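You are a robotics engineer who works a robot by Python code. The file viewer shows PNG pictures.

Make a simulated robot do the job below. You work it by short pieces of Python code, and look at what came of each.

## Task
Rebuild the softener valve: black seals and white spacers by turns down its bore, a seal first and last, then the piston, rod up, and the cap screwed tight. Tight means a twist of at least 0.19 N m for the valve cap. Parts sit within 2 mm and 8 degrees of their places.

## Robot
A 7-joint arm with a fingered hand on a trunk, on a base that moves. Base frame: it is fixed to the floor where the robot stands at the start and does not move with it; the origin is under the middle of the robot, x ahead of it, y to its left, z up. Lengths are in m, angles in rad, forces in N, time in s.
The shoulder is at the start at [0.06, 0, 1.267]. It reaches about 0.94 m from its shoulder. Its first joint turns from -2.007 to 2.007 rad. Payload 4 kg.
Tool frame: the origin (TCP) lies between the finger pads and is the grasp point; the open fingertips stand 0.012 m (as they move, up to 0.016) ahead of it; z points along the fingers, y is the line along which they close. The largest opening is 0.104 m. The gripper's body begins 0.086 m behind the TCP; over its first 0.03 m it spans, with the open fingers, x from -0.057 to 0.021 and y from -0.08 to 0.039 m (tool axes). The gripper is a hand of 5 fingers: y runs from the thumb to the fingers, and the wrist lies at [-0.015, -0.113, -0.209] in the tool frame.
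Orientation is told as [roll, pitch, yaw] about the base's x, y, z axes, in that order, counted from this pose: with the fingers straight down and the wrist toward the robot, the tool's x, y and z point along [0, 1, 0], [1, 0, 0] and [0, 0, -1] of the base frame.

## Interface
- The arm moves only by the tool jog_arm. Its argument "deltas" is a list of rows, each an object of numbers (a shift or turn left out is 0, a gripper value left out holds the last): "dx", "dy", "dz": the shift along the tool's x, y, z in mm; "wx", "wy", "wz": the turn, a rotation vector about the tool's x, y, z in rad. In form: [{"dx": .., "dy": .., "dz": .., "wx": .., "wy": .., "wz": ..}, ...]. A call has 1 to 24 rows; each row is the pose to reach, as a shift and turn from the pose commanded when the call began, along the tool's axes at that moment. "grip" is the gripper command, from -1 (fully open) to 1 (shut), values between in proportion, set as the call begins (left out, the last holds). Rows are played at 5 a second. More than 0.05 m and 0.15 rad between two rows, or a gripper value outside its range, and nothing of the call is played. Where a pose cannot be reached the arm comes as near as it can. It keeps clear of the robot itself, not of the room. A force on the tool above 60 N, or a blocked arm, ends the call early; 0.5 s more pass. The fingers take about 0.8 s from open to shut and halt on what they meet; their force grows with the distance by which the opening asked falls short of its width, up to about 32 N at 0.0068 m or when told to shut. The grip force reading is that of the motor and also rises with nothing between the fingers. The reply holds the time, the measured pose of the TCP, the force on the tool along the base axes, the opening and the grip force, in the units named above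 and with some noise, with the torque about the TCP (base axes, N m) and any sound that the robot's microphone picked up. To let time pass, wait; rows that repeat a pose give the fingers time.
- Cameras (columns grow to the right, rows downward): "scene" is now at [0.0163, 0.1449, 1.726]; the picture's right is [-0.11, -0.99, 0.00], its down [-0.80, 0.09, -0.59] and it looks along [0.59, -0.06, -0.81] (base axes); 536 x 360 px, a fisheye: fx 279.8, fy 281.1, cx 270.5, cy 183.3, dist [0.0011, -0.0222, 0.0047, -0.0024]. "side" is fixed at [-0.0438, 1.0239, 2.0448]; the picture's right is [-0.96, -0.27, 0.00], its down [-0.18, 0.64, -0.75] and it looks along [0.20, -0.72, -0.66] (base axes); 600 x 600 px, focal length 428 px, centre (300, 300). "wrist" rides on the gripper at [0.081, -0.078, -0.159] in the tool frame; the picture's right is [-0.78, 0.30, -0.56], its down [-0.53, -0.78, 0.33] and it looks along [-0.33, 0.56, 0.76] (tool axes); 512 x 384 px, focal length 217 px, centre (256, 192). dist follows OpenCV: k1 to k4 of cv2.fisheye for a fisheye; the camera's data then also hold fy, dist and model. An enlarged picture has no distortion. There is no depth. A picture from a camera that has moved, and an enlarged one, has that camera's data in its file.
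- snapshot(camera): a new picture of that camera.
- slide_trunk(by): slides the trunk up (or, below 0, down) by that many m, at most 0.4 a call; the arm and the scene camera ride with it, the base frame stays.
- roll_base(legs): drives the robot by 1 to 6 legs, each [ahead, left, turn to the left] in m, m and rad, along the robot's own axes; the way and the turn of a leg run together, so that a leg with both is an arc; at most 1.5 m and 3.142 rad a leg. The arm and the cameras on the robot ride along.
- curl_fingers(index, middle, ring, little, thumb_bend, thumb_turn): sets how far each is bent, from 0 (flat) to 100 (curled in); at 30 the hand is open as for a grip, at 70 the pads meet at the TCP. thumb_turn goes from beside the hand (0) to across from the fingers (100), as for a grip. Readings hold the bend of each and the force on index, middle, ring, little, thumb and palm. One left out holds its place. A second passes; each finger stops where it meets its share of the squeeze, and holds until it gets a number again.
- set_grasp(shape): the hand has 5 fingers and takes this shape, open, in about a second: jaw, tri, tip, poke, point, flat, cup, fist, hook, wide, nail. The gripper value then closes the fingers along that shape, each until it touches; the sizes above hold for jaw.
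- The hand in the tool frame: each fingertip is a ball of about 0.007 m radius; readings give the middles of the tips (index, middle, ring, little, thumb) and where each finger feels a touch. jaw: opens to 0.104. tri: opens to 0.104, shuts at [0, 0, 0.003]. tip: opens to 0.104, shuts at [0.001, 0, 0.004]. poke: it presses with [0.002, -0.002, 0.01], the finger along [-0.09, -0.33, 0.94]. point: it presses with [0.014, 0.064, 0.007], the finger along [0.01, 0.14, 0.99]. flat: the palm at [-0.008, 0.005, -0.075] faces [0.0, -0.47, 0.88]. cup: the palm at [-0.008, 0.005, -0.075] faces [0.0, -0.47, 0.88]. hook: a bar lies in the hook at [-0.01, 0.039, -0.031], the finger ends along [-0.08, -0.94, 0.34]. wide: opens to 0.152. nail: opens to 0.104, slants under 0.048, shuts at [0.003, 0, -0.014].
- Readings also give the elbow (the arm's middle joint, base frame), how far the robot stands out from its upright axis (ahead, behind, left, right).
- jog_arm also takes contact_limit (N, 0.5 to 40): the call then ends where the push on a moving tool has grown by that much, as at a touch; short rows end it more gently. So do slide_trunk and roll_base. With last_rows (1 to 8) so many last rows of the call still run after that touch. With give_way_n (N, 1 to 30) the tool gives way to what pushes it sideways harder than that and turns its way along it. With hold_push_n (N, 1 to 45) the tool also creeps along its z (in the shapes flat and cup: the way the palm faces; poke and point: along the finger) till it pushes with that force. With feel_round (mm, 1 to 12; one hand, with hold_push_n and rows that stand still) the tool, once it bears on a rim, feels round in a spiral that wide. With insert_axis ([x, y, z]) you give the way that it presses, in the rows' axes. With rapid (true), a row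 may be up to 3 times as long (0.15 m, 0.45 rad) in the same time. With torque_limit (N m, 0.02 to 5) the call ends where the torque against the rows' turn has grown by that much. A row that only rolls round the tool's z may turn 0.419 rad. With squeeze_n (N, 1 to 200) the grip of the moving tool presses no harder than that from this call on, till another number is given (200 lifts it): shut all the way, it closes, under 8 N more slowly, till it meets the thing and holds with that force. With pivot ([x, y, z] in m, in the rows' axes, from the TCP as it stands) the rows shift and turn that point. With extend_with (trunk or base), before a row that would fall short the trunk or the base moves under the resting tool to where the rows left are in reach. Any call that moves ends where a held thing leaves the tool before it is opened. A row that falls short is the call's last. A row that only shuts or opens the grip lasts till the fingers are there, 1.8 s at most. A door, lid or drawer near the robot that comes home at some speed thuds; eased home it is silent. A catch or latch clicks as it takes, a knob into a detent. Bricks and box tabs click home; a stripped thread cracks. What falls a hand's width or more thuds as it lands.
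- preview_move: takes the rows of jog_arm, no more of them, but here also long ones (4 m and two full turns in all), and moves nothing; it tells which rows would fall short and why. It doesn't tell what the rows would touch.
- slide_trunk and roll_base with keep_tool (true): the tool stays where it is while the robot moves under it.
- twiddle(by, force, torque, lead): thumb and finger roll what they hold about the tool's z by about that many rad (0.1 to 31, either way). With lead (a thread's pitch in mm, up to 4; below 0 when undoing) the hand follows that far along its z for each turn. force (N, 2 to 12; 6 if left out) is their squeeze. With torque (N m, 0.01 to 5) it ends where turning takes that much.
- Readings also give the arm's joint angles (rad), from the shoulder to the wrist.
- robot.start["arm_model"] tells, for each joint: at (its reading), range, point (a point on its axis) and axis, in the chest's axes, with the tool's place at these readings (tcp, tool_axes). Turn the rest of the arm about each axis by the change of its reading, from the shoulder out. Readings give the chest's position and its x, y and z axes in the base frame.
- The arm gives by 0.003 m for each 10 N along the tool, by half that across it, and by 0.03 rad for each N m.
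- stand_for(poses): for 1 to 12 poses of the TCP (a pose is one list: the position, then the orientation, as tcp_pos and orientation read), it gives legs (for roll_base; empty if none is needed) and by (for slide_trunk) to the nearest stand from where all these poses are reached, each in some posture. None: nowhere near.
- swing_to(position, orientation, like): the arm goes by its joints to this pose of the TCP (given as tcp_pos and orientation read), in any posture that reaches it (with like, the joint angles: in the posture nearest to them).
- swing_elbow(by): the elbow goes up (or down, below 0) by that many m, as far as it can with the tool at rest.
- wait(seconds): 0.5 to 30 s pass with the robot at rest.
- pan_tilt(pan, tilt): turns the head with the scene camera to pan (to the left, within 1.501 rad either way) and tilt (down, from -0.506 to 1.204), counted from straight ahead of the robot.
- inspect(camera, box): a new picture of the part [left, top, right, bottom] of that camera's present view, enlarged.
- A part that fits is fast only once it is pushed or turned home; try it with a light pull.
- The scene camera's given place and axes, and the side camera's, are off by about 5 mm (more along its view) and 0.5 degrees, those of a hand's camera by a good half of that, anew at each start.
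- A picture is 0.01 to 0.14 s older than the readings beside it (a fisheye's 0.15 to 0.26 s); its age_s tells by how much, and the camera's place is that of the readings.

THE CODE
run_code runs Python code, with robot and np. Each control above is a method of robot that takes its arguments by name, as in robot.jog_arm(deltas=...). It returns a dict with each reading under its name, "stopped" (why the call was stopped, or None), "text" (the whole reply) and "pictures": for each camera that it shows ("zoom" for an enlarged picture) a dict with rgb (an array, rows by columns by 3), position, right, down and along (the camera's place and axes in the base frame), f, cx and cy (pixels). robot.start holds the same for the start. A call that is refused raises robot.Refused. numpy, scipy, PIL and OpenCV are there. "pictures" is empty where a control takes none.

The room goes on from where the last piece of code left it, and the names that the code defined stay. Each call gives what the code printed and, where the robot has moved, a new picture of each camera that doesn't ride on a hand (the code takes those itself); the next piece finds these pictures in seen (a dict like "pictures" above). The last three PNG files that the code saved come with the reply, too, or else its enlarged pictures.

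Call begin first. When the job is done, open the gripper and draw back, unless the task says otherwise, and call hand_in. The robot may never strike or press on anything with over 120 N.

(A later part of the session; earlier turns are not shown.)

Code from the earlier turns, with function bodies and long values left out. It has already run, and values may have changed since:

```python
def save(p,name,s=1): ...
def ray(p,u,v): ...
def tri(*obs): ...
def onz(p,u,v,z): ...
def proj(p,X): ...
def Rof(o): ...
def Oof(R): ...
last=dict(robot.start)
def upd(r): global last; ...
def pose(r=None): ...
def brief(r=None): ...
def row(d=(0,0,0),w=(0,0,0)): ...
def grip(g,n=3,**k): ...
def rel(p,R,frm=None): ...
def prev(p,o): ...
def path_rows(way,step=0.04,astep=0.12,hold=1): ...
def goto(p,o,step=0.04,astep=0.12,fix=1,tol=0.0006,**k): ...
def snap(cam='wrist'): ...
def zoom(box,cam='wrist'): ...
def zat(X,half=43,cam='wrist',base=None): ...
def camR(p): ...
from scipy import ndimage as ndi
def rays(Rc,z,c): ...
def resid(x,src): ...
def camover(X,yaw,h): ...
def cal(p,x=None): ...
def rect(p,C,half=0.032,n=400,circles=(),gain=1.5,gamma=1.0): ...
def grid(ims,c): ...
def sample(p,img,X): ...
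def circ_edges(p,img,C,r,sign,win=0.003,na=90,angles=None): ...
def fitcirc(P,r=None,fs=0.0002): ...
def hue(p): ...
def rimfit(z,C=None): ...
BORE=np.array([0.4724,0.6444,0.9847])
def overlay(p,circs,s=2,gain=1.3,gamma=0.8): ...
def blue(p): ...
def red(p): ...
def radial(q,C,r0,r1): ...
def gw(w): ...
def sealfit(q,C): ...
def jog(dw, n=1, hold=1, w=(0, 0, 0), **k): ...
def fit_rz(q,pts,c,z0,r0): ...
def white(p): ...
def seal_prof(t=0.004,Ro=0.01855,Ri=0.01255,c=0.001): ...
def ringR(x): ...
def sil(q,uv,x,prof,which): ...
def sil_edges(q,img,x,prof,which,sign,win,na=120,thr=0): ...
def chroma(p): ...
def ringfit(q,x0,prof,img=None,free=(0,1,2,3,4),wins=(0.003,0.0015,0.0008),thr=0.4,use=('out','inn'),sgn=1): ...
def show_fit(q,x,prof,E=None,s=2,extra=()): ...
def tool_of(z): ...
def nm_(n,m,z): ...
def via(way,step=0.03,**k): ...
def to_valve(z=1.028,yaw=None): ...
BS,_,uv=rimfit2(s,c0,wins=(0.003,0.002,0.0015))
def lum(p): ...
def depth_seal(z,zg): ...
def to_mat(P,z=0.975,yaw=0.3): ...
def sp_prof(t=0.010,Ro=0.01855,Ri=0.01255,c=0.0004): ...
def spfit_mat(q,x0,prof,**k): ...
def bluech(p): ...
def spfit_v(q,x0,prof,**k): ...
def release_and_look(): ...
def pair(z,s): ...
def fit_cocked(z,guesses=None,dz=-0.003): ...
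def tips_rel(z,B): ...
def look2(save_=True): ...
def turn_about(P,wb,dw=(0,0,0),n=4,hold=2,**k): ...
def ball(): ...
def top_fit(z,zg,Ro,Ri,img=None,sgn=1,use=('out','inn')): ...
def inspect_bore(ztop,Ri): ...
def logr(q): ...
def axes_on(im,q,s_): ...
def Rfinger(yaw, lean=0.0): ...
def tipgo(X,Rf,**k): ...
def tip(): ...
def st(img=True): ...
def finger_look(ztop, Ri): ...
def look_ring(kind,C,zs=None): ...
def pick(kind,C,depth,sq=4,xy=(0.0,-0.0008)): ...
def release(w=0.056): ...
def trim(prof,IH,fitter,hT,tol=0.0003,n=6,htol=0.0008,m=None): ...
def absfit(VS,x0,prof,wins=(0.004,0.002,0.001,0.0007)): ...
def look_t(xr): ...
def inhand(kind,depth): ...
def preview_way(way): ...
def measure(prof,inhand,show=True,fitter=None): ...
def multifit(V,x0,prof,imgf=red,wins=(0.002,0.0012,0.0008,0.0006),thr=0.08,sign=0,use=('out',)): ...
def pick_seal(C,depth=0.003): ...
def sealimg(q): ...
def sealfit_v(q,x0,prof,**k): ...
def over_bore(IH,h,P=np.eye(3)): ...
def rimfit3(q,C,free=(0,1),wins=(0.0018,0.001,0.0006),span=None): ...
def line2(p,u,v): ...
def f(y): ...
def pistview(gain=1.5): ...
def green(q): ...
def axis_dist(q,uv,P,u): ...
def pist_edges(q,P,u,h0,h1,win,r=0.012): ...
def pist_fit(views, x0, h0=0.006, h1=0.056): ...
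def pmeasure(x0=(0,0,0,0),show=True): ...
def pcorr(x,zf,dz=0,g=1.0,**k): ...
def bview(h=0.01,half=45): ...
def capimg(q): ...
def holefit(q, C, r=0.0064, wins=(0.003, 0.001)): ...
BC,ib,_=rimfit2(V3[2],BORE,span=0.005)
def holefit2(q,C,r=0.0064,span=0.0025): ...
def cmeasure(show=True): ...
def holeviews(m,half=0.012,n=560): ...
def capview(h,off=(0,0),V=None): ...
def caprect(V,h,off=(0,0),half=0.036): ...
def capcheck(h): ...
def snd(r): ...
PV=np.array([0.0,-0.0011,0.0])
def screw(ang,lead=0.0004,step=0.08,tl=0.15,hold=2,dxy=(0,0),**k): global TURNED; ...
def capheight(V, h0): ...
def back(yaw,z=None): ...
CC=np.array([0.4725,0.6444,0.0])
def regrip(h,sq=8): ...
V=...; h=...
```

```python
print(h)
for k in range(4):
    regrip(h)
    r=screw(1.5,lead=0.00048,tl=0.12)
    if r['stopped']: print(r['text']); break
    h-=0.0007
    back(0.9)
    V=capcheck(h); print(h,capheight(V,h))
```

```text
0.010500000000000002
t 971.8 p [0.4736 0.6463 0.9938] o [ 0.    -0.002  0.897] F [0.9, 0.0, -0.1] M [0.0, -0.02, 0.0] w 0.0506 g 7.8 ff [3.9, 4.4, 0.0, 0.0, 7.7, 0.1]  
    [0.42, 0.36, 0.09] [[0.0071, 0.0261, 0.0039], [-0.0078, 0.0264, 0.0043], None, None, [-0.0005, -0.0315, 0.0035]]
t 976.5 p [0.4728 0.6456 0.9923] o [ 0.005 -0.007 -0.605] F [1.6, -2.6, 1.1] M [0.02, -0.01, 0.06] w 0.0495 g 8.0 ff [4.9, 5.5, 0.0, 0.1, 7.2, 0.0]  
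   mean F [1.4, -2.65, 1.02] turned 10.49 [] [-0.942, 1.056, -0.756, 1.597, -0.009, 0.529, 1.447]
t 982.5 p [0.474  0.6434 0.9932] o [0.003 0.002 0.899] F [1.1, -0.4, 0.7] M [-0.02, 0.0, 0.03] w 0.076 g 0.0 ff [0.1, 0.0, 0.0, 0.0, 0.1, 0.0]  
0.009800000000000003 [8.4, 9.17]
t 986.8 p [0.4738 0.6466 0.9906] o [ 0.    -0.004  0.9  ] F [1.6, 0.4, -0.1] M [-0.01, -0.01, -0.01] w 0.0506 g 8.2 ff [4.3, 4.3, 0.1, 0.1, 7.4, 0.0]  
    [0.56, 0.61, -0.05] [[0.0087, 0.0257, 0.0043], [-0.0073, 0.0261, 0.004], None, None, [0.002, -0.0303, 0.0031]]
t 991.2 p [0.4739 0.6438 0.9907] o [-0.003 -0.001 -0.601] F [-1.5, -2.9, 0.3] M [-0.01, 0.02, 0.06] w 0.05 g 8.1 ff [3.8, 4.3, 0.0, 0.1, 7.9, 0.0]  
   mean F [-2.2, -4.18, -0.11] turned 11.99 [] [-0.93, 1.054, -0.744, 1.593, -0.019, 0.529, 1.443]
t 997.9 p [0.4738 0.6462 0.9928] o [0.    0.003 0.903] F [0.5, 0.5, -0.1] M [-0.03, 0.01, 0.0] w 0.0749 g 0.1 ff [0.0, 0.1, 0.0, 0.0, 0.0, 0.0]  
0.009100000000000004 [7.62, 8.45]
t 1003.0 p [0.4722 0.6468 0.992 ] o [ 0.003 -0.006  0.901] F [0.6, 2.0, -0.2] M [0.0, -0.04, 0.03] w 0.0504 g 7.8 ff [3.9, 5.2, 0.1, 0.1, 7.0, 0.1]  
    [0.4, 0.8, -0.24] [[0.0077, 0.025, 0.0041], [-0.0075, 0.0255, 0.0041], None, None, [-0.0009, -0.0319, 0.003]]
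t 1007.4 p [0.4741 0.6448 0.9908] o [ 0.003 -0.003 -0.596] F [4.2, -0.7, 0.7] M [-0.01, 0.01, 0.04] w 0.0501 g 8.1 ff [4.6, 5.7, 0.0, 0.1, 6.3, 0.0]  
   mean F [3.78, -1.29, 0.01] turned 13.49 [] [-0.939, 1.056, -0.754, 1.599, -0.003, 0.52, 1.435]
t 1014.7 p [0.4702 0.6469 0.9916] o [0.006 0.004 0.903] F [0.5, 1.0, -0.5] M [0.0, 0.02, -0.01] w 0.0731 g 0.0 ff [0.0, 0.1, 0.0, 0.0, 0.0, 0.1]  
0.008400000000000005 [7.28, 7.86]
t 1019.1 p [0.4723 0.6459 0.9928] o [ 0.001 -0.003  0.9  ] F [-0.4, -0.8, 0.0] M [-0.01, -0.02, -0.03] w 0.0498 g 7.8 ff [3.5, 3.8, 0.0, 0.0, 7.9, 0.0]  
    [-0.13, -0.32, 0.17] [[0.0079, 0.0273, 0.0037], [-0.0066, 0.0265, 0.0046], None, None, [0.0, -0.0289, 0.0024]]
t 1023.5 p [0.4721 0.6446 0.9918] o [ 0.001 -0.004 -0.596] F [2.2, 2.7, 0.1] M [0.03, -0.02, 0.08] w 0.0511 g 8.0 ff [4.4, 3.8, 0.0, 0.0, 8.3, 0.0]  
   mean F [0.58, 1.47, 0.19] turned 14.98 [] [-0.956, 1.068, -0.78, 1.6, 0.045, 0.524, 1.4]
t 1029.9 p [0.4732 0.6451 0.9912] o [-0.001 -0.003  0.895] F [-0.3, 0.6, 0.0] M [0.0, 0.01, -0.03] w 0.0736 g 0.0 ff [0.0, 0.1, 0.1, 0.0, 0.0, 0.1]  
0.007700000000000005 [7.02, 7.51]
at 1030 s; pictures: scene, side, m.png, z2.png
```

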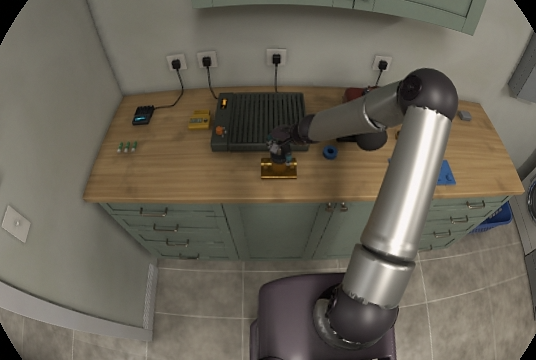

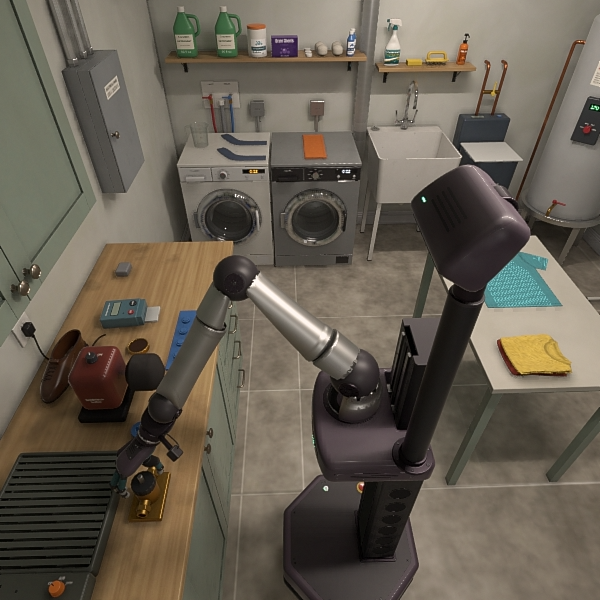

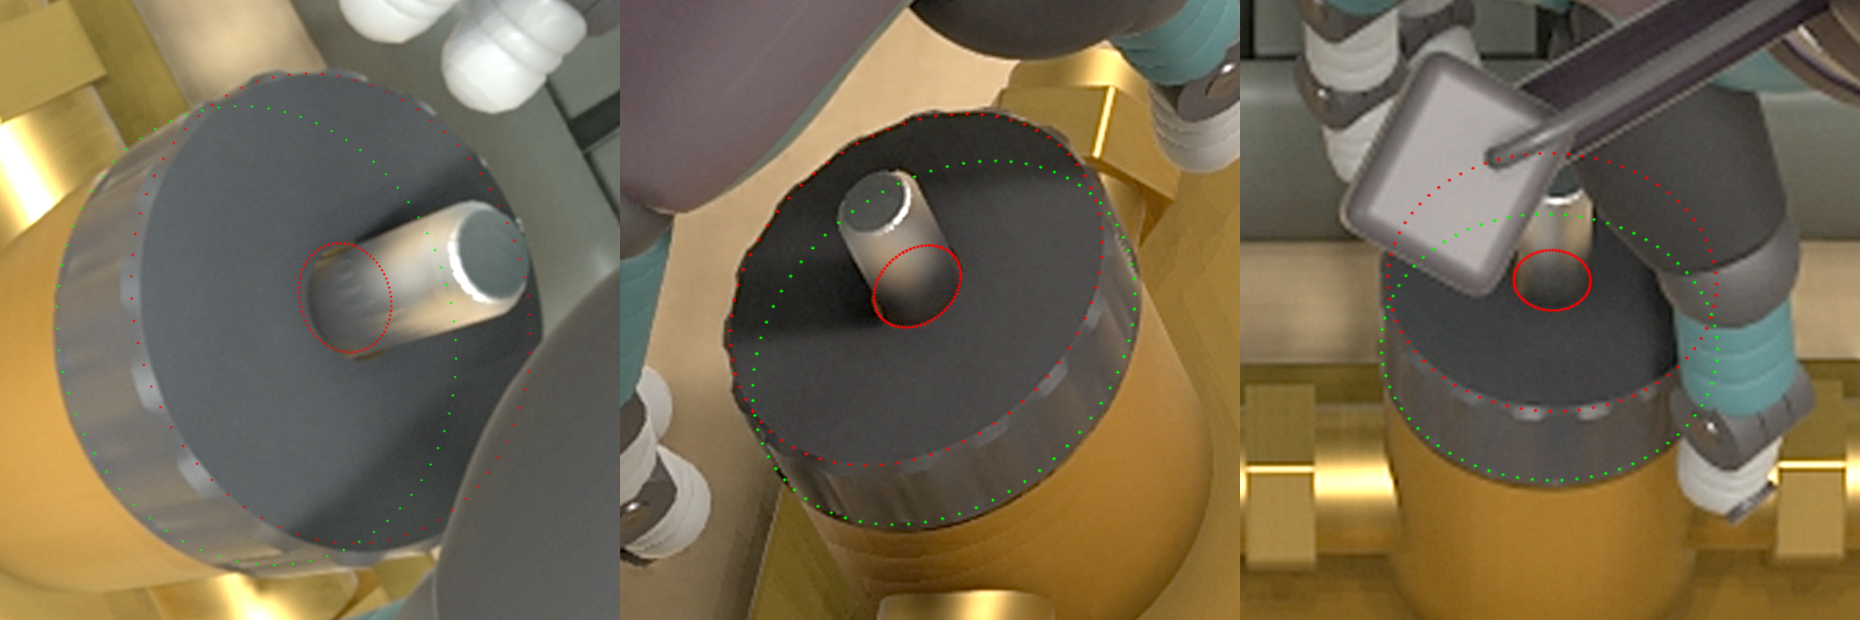

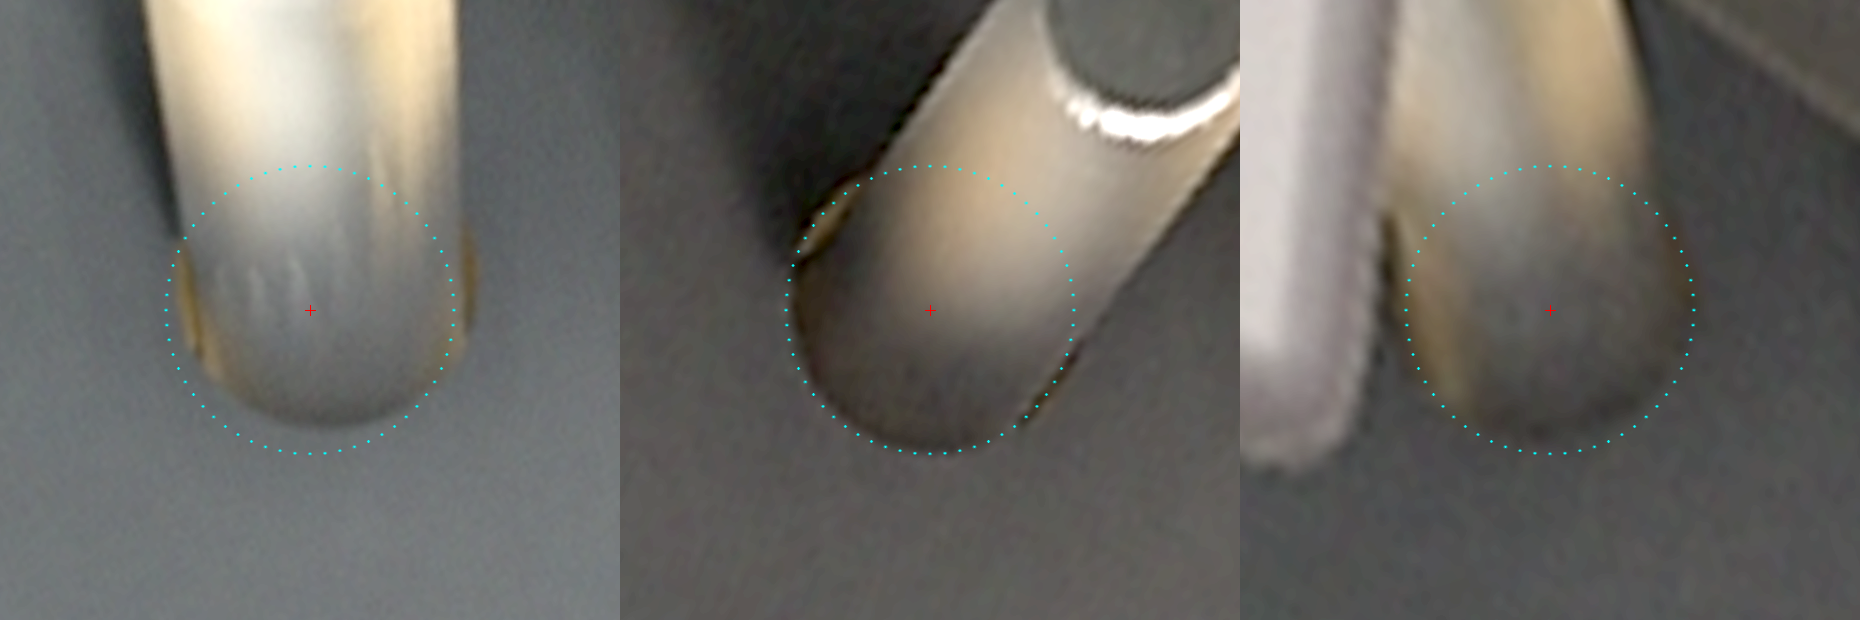

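```python
for k in range(3):
    regrip(h,sq=12)
    r=screw(1.4,lead=0.00048,step=0.064,tl=0.13)
    if r['stopped']: print(r['text']); break
    h-=0.00067
    back(0.9)
    V=capcheck(h); print(h,capheight(V,h))
V=capcheck(h)
```

```text
t 1034.0 p [0.4716 0.6454 0.992 ] o [-0.001 -0.002  0.895] F [0.0, -0.5, -0.6] M [-0.01, 0.02, 0.01] w 0.0502 g 12.0 ff [5.6, 6.0, 0.0, 0.0, 10.9, 0.1]  
    [0.13, 0.14, -0.08] [[0.0072, 0.0279, 0.0042], [-0.0081, 0.0274, 0.0036], None, None, [0.0002, -0.0287, 0.0031]]
t 1039.4 p [0.4739 0.6442 0.9912] o [-0.006  0.006 -0.503] F [-1.1, -0.2, 0.4] M [-0.02, -0.01, 0.05] w 0.0496 g 11.7 ff [5.8, 6.0, 0.0, 0.0, 11.9, 0.0]  
   mean F [-0.15, -1.13, -0.08] turned 16.38 [] [-0.925, 1.03, -0.737, 1.632, -0.017, 0.452, 1.351]
t 1045.0 p [0.4737 0.6445 0.9922] o [-0.002 -0.002  0.9  ] F [-0.7, -0.4, -0.7] M [0.02, 0.03, 0.02] w 0.0742 g 0.2 ff [0.0, 0.1, 0.0, 0.0, 0.1, 0.0]  
0.007030000000000005 [6.77, 7.23]
t 1049.4 p [0.4742 0.6446 0.9891] o [0.001 0.008 0.901] F [0.0, -0.3, -0.6] M [-0.03, 0.0, -0.04] w 0.05 g 12.0 ff [5.2, 6.0, 0.0, 0.0, 11.4, 0.1]  
    [0.06, -0.16, 0.01] [[0.0086, 0.0269, 0.0037], [-0.0069, 0.0264, 0.0042], None, None, [-0.0005, -0.0302, 0.0021]]
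t 1054.6 p [0.4719 0.6432 0.9894] o [-0.004  0.004 -0.496] F [-0.5, -0.6, 1.9] M [-0.02, 0.0, 0.04] w 0.0485 g 11.8 ff [5.6, 6.0, 0.1, 0.1, 11.4, 0.0]  
   mean F [-1.24, -1.61, 2.11] turned 17.78 [] [-0.92, 1.033, -0.726, 1.635, -0.033, 0.438, 1.363]
t 1059.6 p [0.4757 0.6452 0.989 ] o [ 0.003 -0.002  0.897] F [1.2, -0.3, 0.6] M [-0.03, 0.02, 0.02] w 0.0759 g 0.1 ff [0.0, 0.0, 0.0, 0.1, 0.1, 0.1]  
0.0063600000000000045 [6.36, 6.49]
t 1064.4 p [0.4716 0.6464 0.989 ] o [0.004 0.    0.896] F [1.0, 1.0, 0.0] M [-0.01, 0.04, 0.04] w 0.0499 g 11.8 ff [5.5, 6.7, 0.1, 0.1, 10.7, 0.0]  
    [0.41, 0.67, -0.09] [[0.0072, 0.0267, 0.0034], [-0.0081, 0.0283, 0.0032], None, None, [-0.0006, -0.0288, 0.0023]]
t 1068.3 p [0.4728 0.6475 0.9886] o [ 0.009 -0.001 -0.078] F [1.5, 1.5, 0.6] M [0.0, -0.02, 0.12] w 0.0494 g 11.6 ff [5.9, 6.4, 0.0, 0.0, 10.4, 0.1] STOP stopped in row 17: the torque grew by the amount asked; the commanded pose is now the measured one
   mean F None turned 18.75 [] [-0.796, 0.923, -0.593, 1.768, -0.201, 0.094, 1.086]
clock: 1068.3
tcp_pos: [0.4728, 0.6475, 0.9886]
orientation: [0.009, -0.001, -0.078]
wrist_force: [1.5, 1.5, 0.6]
moment: [0.0, -0.02, 0.12]
width: 0.0494
grasp_force: 11.6
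shape: tri
bend: [51.0, 50.0, 100.0, 100.0, 50.0, 100.0]
finger forces: [5.9, 6.4, 0.0, 0.0, 10.4, 0.1]
fingertips: [[0.0092, 0.0309, 0.0039], [-0.0093, 0.0321, 0.0043], [-0.0255, -0.0043, -0.0664], [-0.0371, -0.0051, -0.0709], [0.0002, -0.0342, 0.0033]]
touch: [[0.0069, 0.0277, 0.0038], [-0.0078, 0.0275, 0.004], -, -, [-0.0011, -0.0285, 0.0034]]
joint angles: [-0.796, 0.923, -0.593, 1.768, -0.201, 0.094, 1.086]
elbow: [0.1314, 0.625, 1.4667]
joints allow a turn about the tool's z of: [2.618, -0.873]
trunk travel left (down, up): [-0.836, 0.154]
robot x, y, heading: [-0.0577, 0.3577, 0.293]
stands out: [0.65, 0.276, 0.276, 0.276]
chest position: [-0.0534, 0.3608, 1.2549]
chest axes: [[0.958, 0.2869, -0.0018], [-0.2869, 0.958, -0.0014], [0.0014, 0.0018, 1.0]]
head pan, tilt: [0.0, 1.0]
stopped in row 17: the torque grew by the amount asked; the commanded pose is now the measured one
at 1068 s; pictures: scene, side, m.png, z2.png
```

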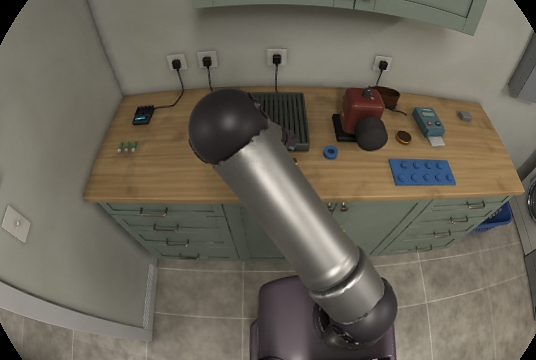

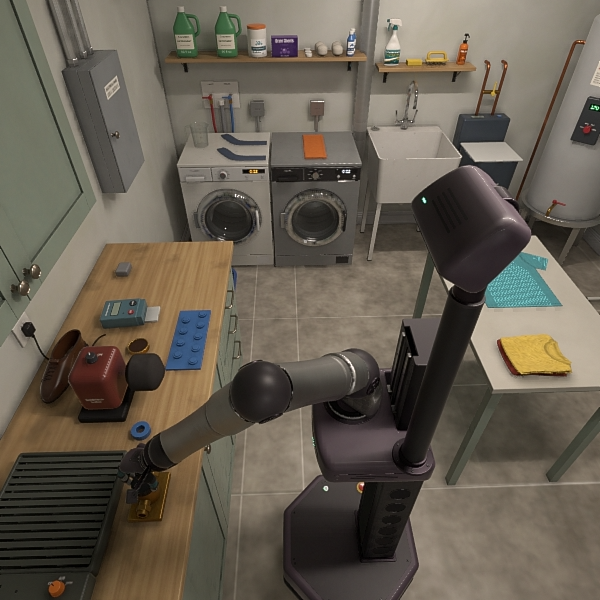

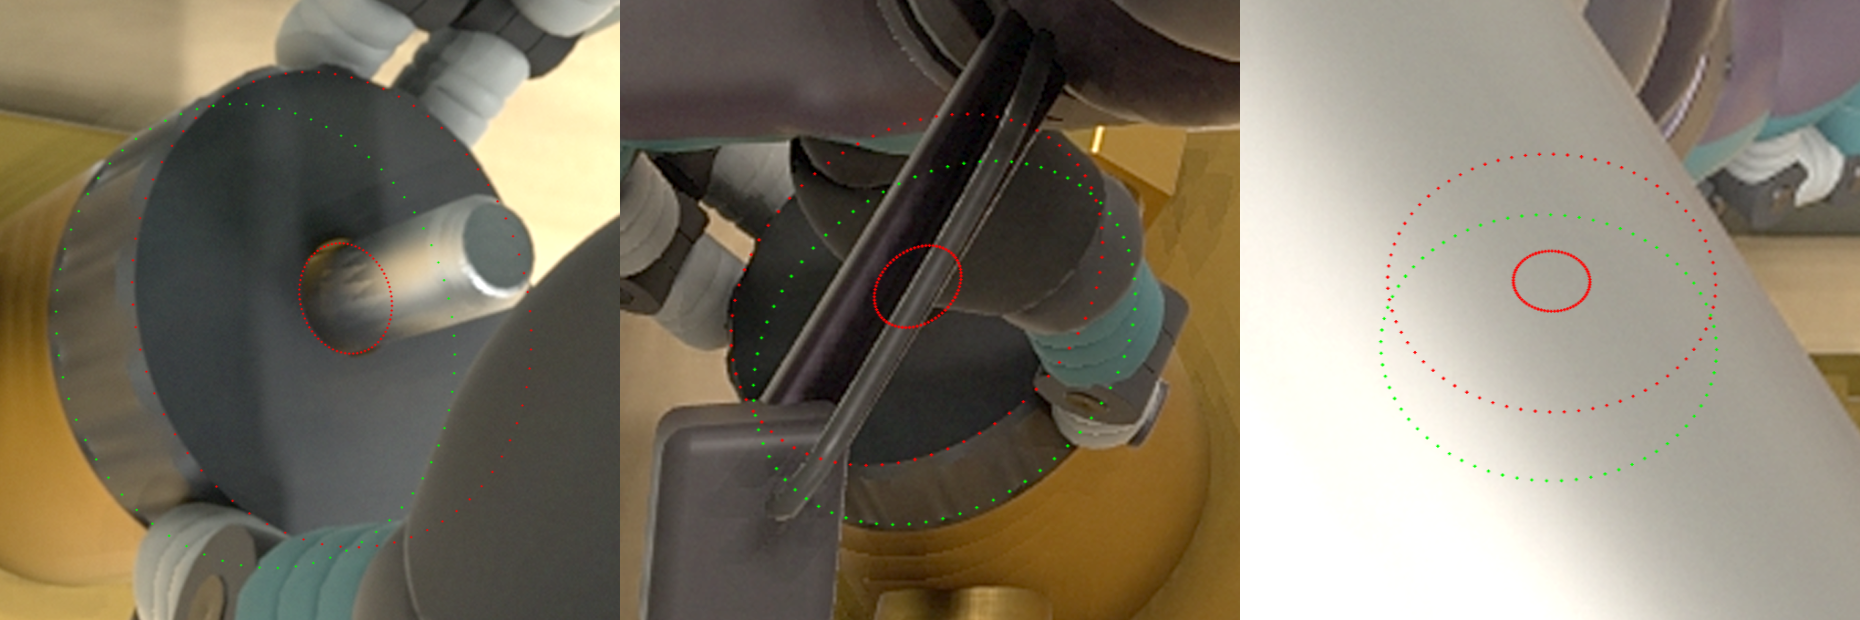

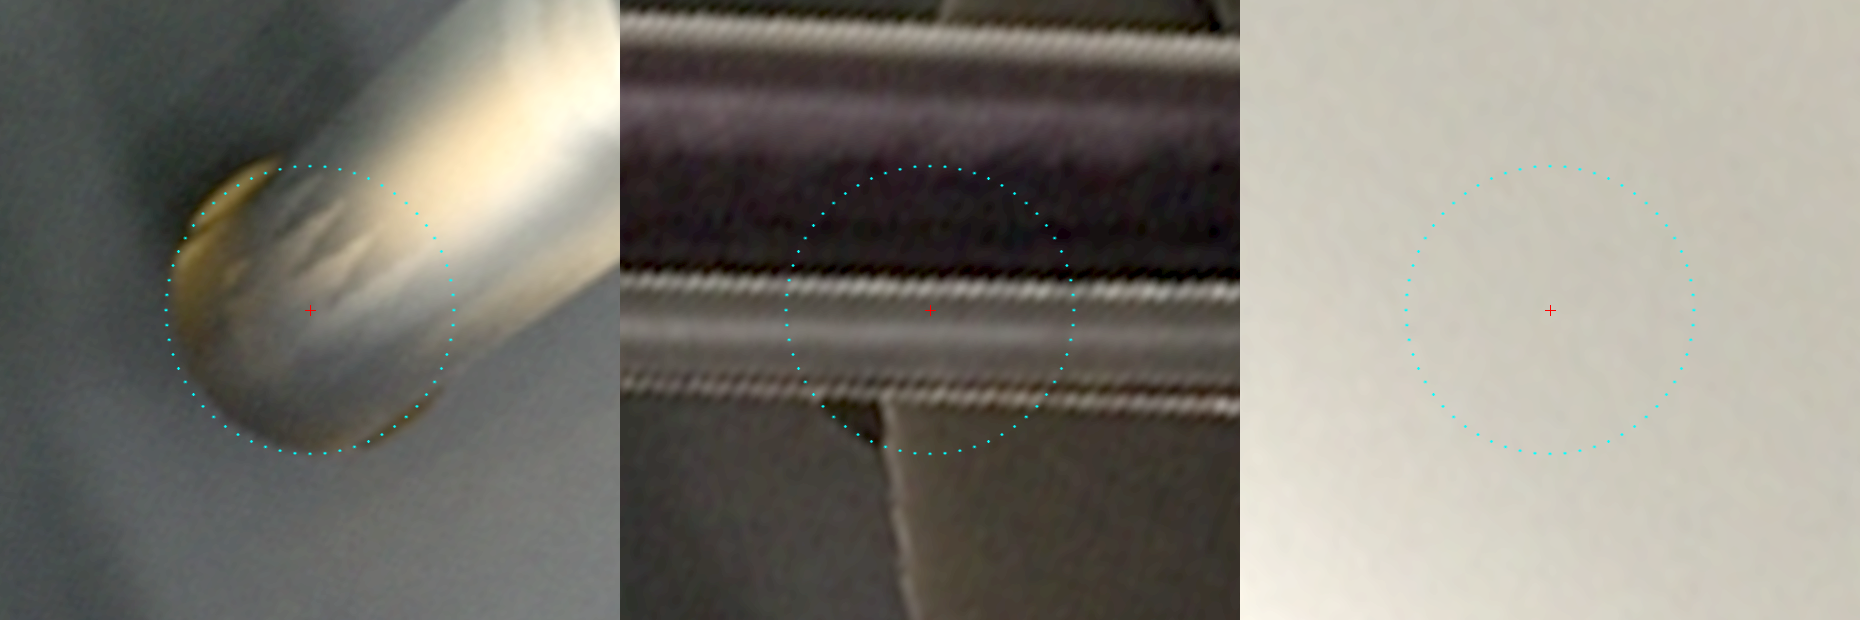

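```python
def meanM(n=6):
    Ms=[];Fs=[]
    for i in range(n):
        r=upd(robot.wait(seconds=0.5)); Ms.append(r['moment']); Fs.append(r['mean force'])
    return np.mean(Ms,0).round(3),np.mean(Fs,0).round(2)
def plate():
    return zat(BORE+[0,0,-0.05],half=50,cam='side')
P0=plate()
r=grip(1,n=4,squeeze_n=16); print(meanM())
for k in range(8):
    r=screw(0.05,lead=0.00048,step=0.0125,tl=0.15)
    M,F=meanM(4); print('   M',M,'F',F,last['touch'])
    if M[2]>0.25: break
P1=plate()
save(np.hstack([overlay(P0,[],s=1),overlay(P1,[],s=1)]),'z1.png',1.5)
```

```text
(array([ 0.002, -0.037,  0.012]), array([ 1.65, -0.69, -0.03]))
t 1074.3 p [0.4729 0.6477 0.9888] o [ 0.005 -0.002 -0.124] F [3.0, 2.2, -0.1] M [0.01, -0.05, 0.12] w 0.0482 g 16.0 ff [8.2, 9.8, 0.0, 0.0, 13.6, 0.0]  
   mean F [2.74, 1.74, -0.09] turned 18.8 [] [-0.826, 0.939, -0.621, 1.758, -0.175, 0.127, 1.119]
   M [ 0.005 -0.022  0.205] F [3.14 1.25 0.03] [[0.0069, 0.0275, 0.0042], [-0.0072, 0.0276, 0.0047], None, None, [-0.0009, -0.0287, 0.003]]
t 1077.6 p [0.4731 0.6473 0.9887] o [ 0.011 -0.002 -0.166] F [3.1, 2.1, -0.3] M [0.05, -0.02, 0.24] w 0.0481 g 15.4 ff [8.7, 9.7, 0.1, 0.1, 13.7, 0.0]  
   mean F [3.16, 2.05, -0.07] turned 18.84 [] [-0.838, 0.948, -0.634, 1.749, -0.155, 0.154, 1.145]
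   M [-0.002 -0.032  0.22 ] F [ 3.48  2.66 -0.04] [[0.007, 0.0269, 0.0038], [-0.0069, 0.0276, 0.0042], None, None, [-0.0003, -0.0286, 0.0033]]
t 1080.9 p [0.4733 0.648  0.9887] o [ 0.012 -0.003 -0.215] F [2.9, 2.2, 0.0] M [0.02, 0.04, 0.23] w 0.0478 g 15.9 ff [8.6, 9.7, 0.0, 0.0, 14.4, 0.0]  
   mean F [2.7, 2.56, -0.01] turned 18.89 [] [-0.859, 0.962, -0.653, 1.735, -0.131, 0.19, 1.18]
   M [ 0.018 -0.025  0.25 ] F [ 2.51  2.36 -0.07] [[0.0069, 0.0276, 0.0036], [-0.0079, 0.0278, 0.0032], None, None, [0.0009, -0.0289, 0.0028]]
t 1084.3 p [0.4728 0.6482 0.9891] o [ 0.011 -0.002 -0.265] F [3.2, 3.0, -0.4] M [0.0, 0.02, 0.25] w 0.0479 g 15.6 ff [8.3, 9.0, 0.1, 0.0, 13.5, 0.0]  
   mean F [3.13, 3.18, 0.1] turned 18.94 [] [-0.878, 0.976, -0.672, 1.719, -0.106, 0.23, 1.213]
   M [ 0.017 -0.012  0.29 ] F [ 3.24  3.25 -0.01] [[0.0069, 0.0272, 0.0037], [-0.0081, 0.0285, 0.0037], None, None, [-0.0011, -0.0291, 0.003]]
at 1086 s; pictures: scene, side, z1.png
```

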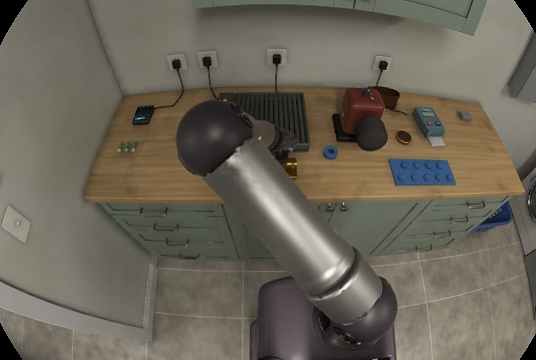

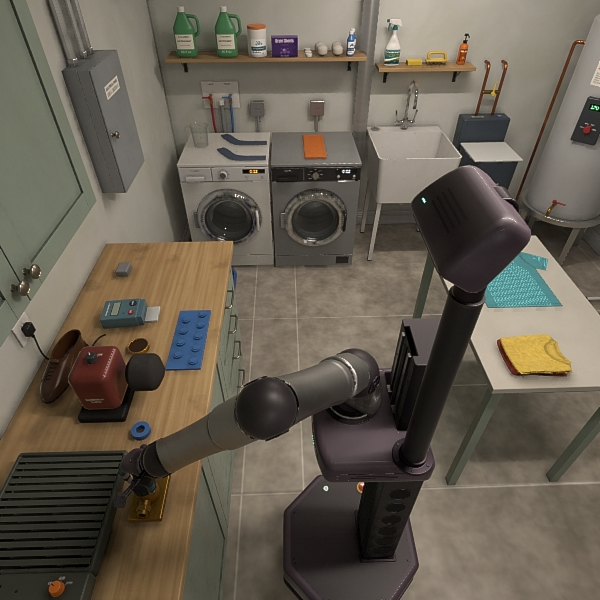

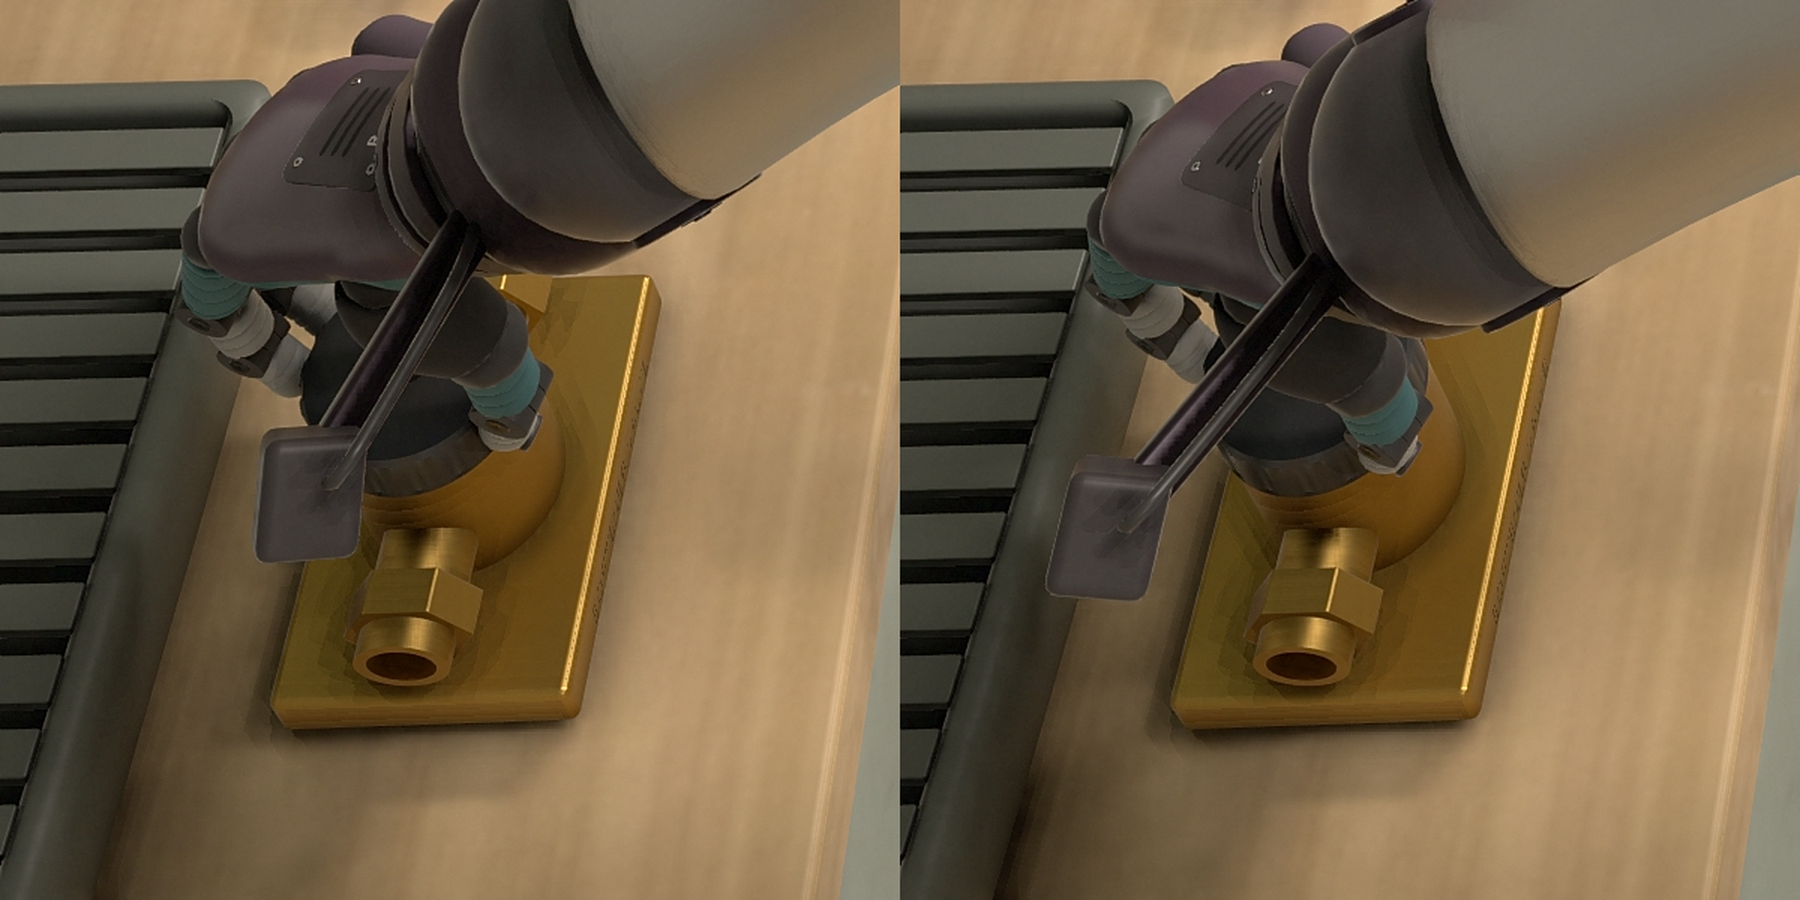

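```python
r=screw(0.04,lead=0.00048,step=0.01,tl=0.12)
M,F=meanM(6); print('   M',M,'F',F)
r=screw(-0.012,lead=0,step=0.006,tl=None); print(meanM(2))
r=grip(gw(0.078),n=6); brief(); print(snd(r)); print(meanM(4))
r=jog([0,0,0.06],n=6,contact_limit=4); brief()
way=[([0.47,0.645,1.07],[0,0,0.3]),([0.49,0.655,1.07],[0,0,0.6])]
print(preview_way(way)); r=via(way); upd(robot.wait(seconds=1.0)); brief()
V=capcheck(0.0058)
P2=plate(); save(np.hstack([overlay(P0,[],s=1),overlay(P2,[],s=1)]),'z1.png',1.5)
```

```text
t 1087.6 p [0.473  0.6486 0.9892] o [ 0.009  0.003 -0.304] F [3.7, 3.4, -0.2] M [0.01, -0.04, 0.28] w 0.0479 g 15.8 ff [8.1, 9.0, 0.0, 0.0, 13.5, 0.0]  
   mean F [2.89, 2.8, -0.01] turned 18.98 [] [-0.885, 0.984, -0.679, 1.7, -0.093, 0.272, 1.236]
   M [-0.008 -0.032  0.303] F [3.17 2.6  0.14]
t 1091.5 p [0.4729 0.6482 0.9892] o [ 0.008  0.    -0.297] F [5.2, 2.4, 0.0] M [0.0, -0.02, 0.28] w 0.0483 g 15.9 ff [8.7, 9.8, 0.0, 0.1, 13.5, 0.1]  
   mean F [4.03, 2.85, -0.09] turned 18.97 [] [-0.885, 0.983, -0.679, 1.705, -0.094, 0.264, 1.232]
(array([ 0.03 , -0.035,  0.265]), array([4.56, 2.52, 0.06]))
t 1095.3 p [0.4731 0.6485 0.9893] o [ 0.005  0.    -0.289] F [-0.5, -0.4, 0.1] M [0.02, 0.02, 0.02] w 0.0799 g 0.1 ff [0.0, 0.0, 0.0, 0.1, 0.1, 0.0]  
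[]
(array([-0.03 ,  0.002, -0.008]), array([-0.02, -0.01,  0.16]))
t 1100.3 p [0.4723 0.6471 1.0487] o [ 0.01   0.004 -0.304] F [0.2, -0.1, -1.0] M [0.01, 0.03, -0.02] w 0.0799 g 0.0 ff [0.0, 0.1, 0.1, 0.1, 0.0, 0.0]  
every row is in reach
t 1103.9 p [0.49   0.6545 1.0694] o [-0.002 -0.005  0.599] F [-0.7, -0.1, -0.1] M [0.01, -0.02, -0.01] w 0.0799 g 0.1 ff [0.1, 0.0, 0.1, 0.0, 0.1, 0.0]
at 1104 s; pictures: scene, side, m.png, z2.png, z1.png
```

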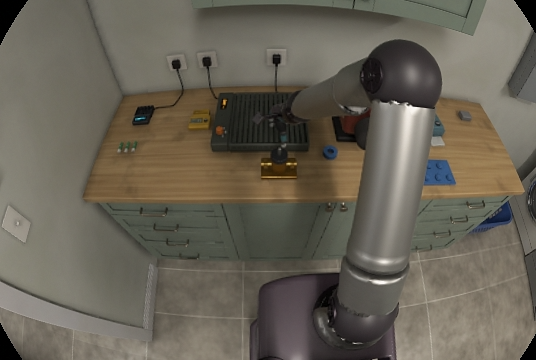

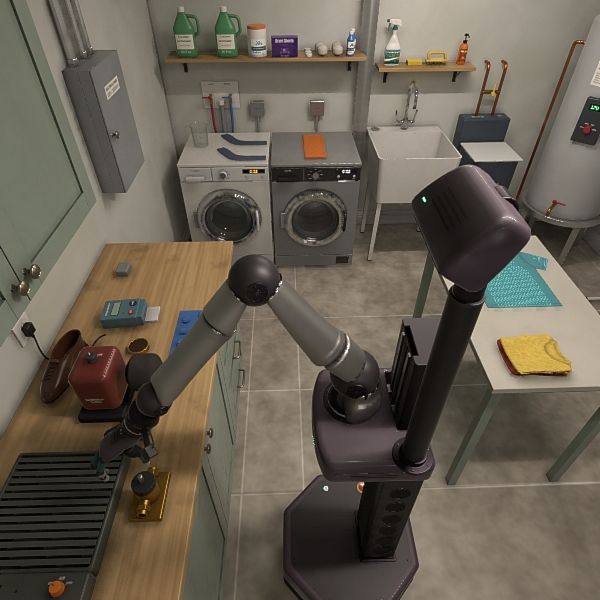

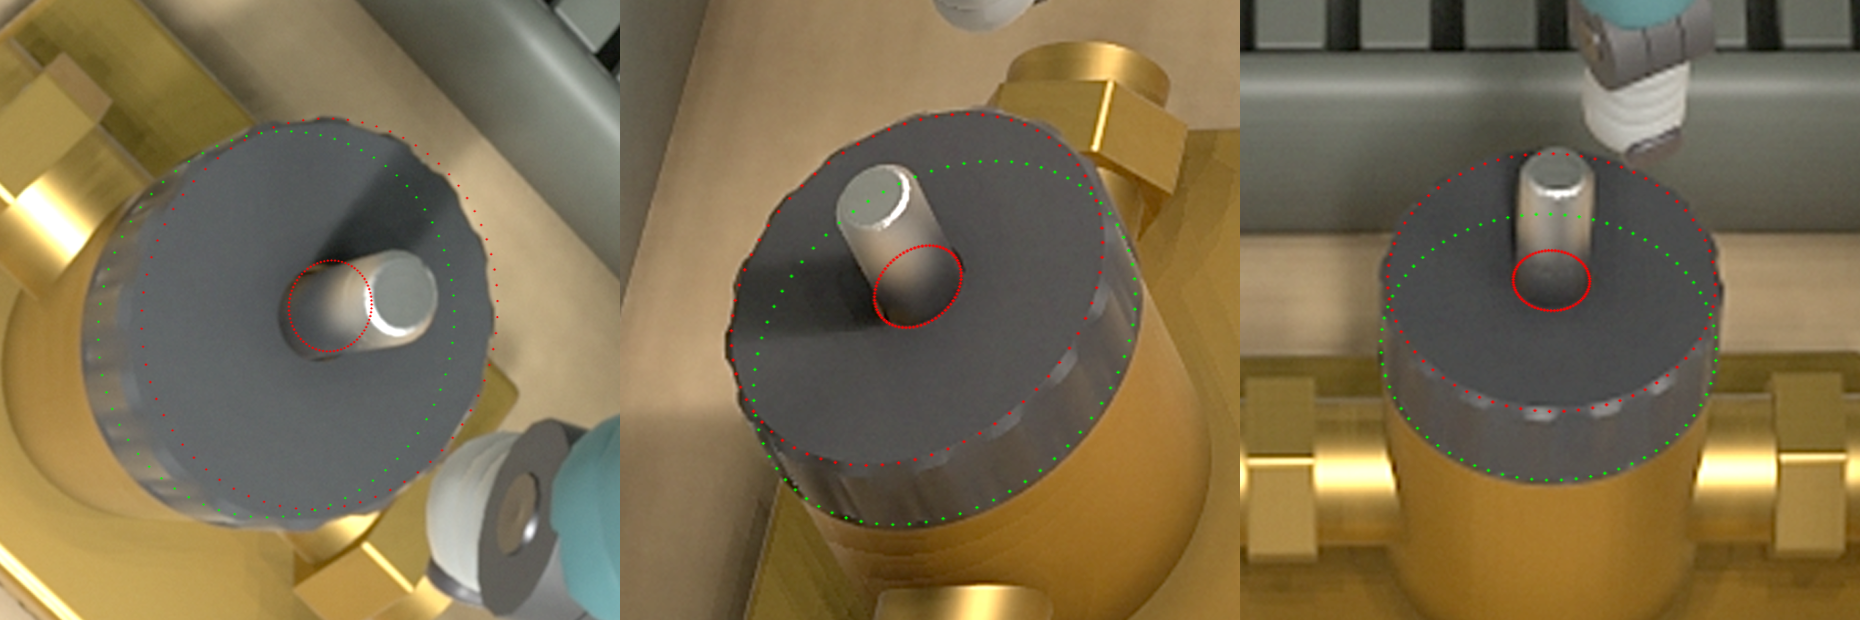

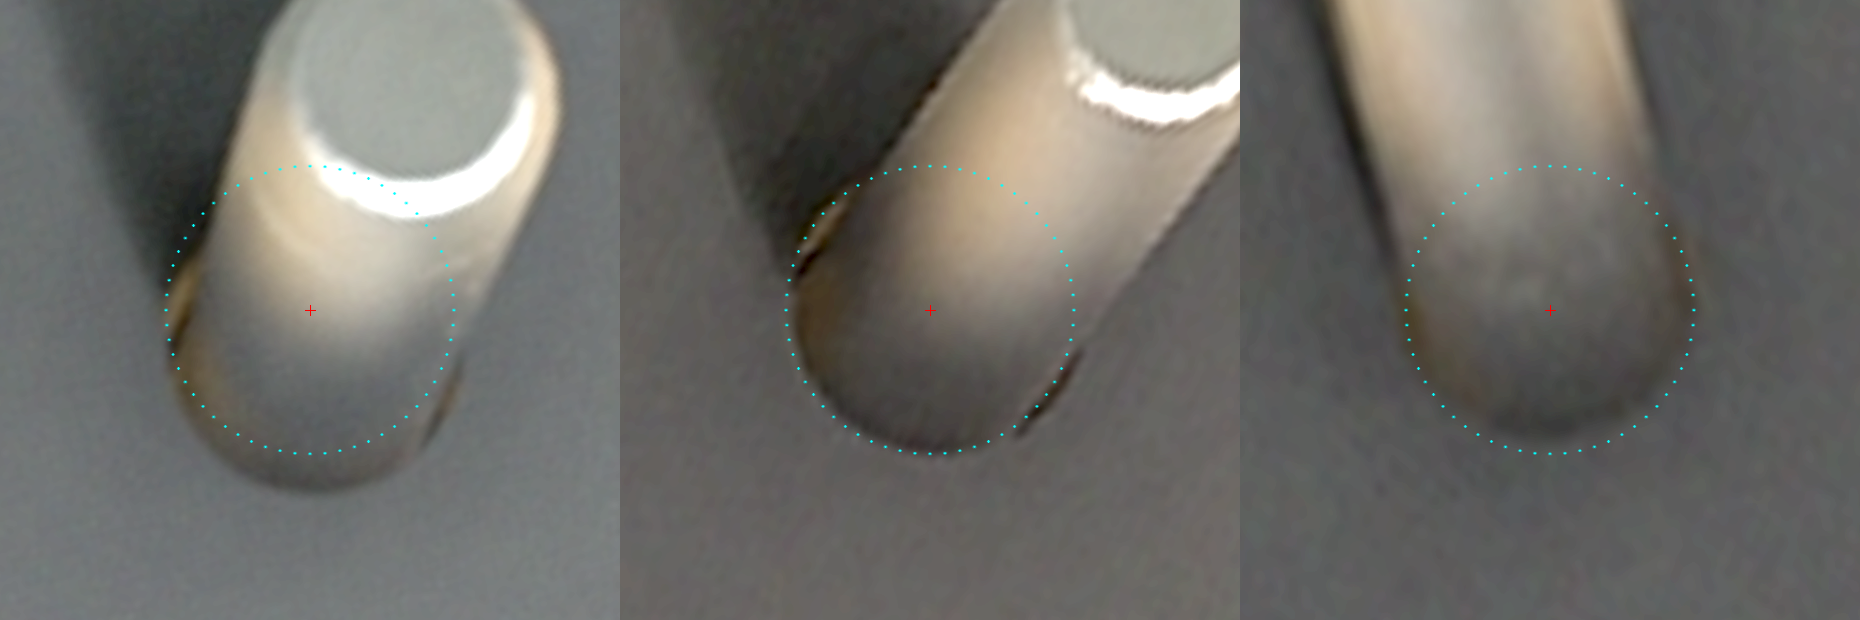

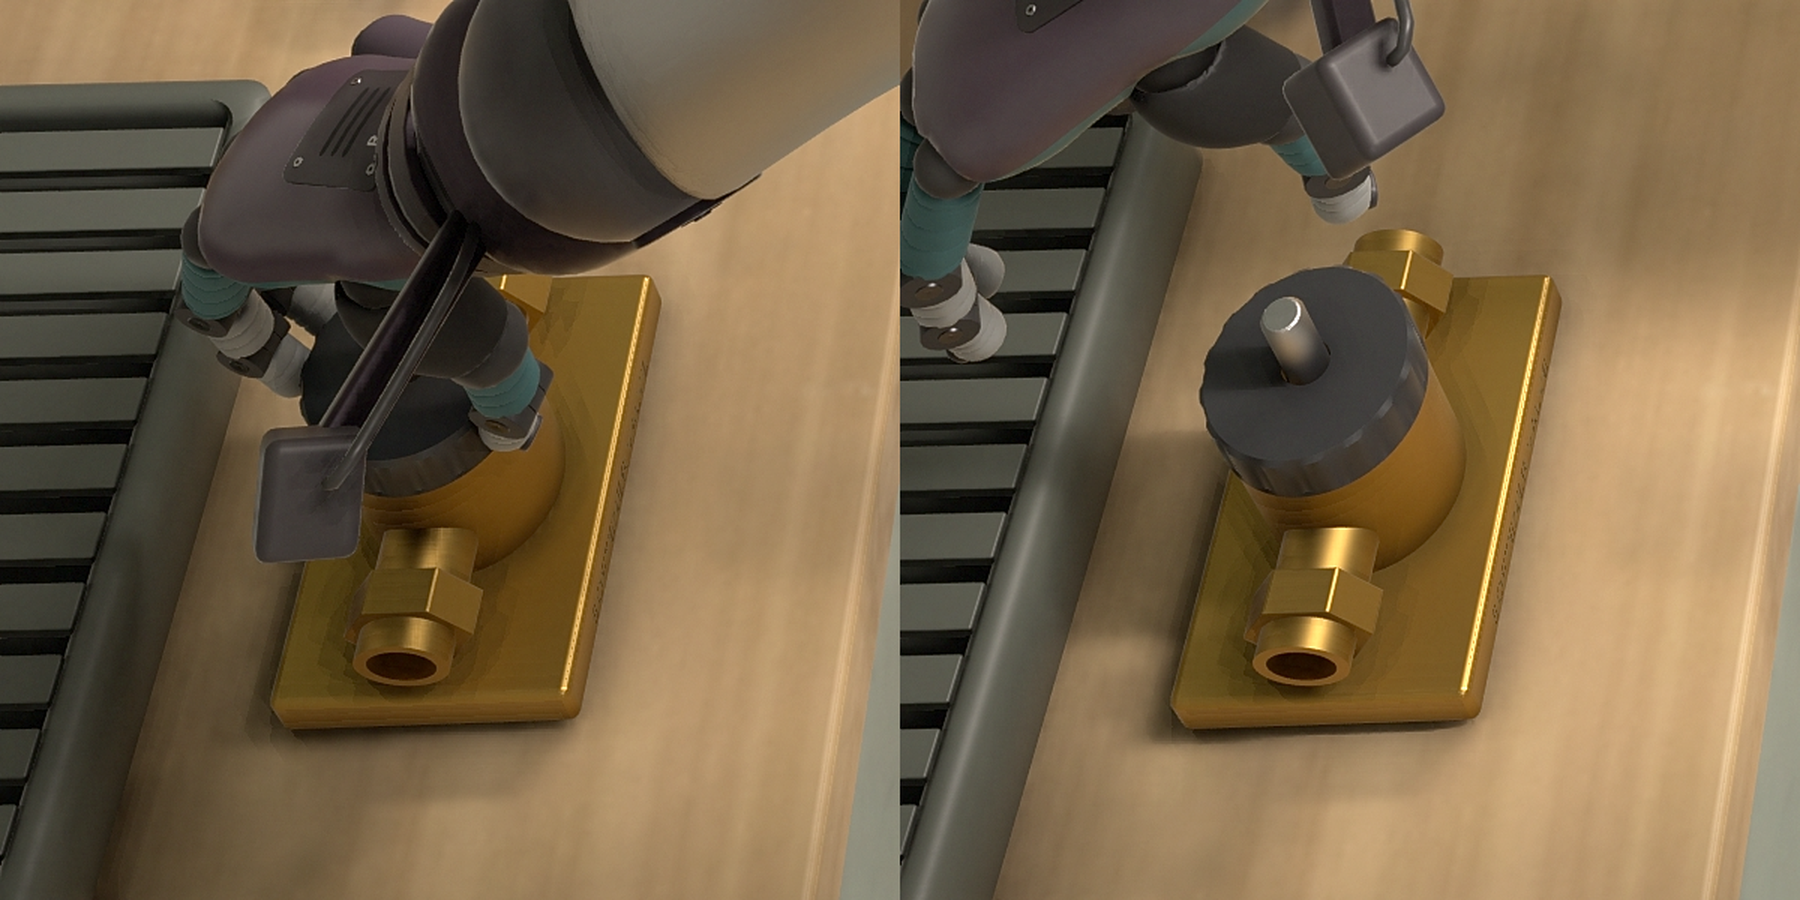

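```python
way=[([0.46,0.63,1.13],[0,0,0.5]),(nm_(0.48,0.36,1.16),[0,0,0.3])]
print(preview_way(way)); r=via(way,step=0.03); r=grip(-1,n=4); upd(robot.wait(seconds=2)); brief()
s0=robot.start['pictures']['side']['rgb']; s1=snap('side')['rgb']
save(np.hstack([s0[220:600,0:280],s1[220:600,0:280]]),'z1.png',2.6)
fz=robot.inspect(camera='side',box=[150,290,230,380])['pictures']['zoom']; save(np.hstack([fz['rgb'],plate()['rgb']]),'z2.png',1.3)
```

```text
every row is in reach
t 1114.3 p [0.352  0.4869 1.1621] o [0.001 0.    0.298] F [-0.7, -0.6, 0.2] M [0.01, -0.01, 0.02] w 0.098 g 0.1 ff [0.0, 0.0, 0.0, 0.0, 0.1, 0.0]
at 1114 s; pictures: scene, side, z1.png, z2.png
```

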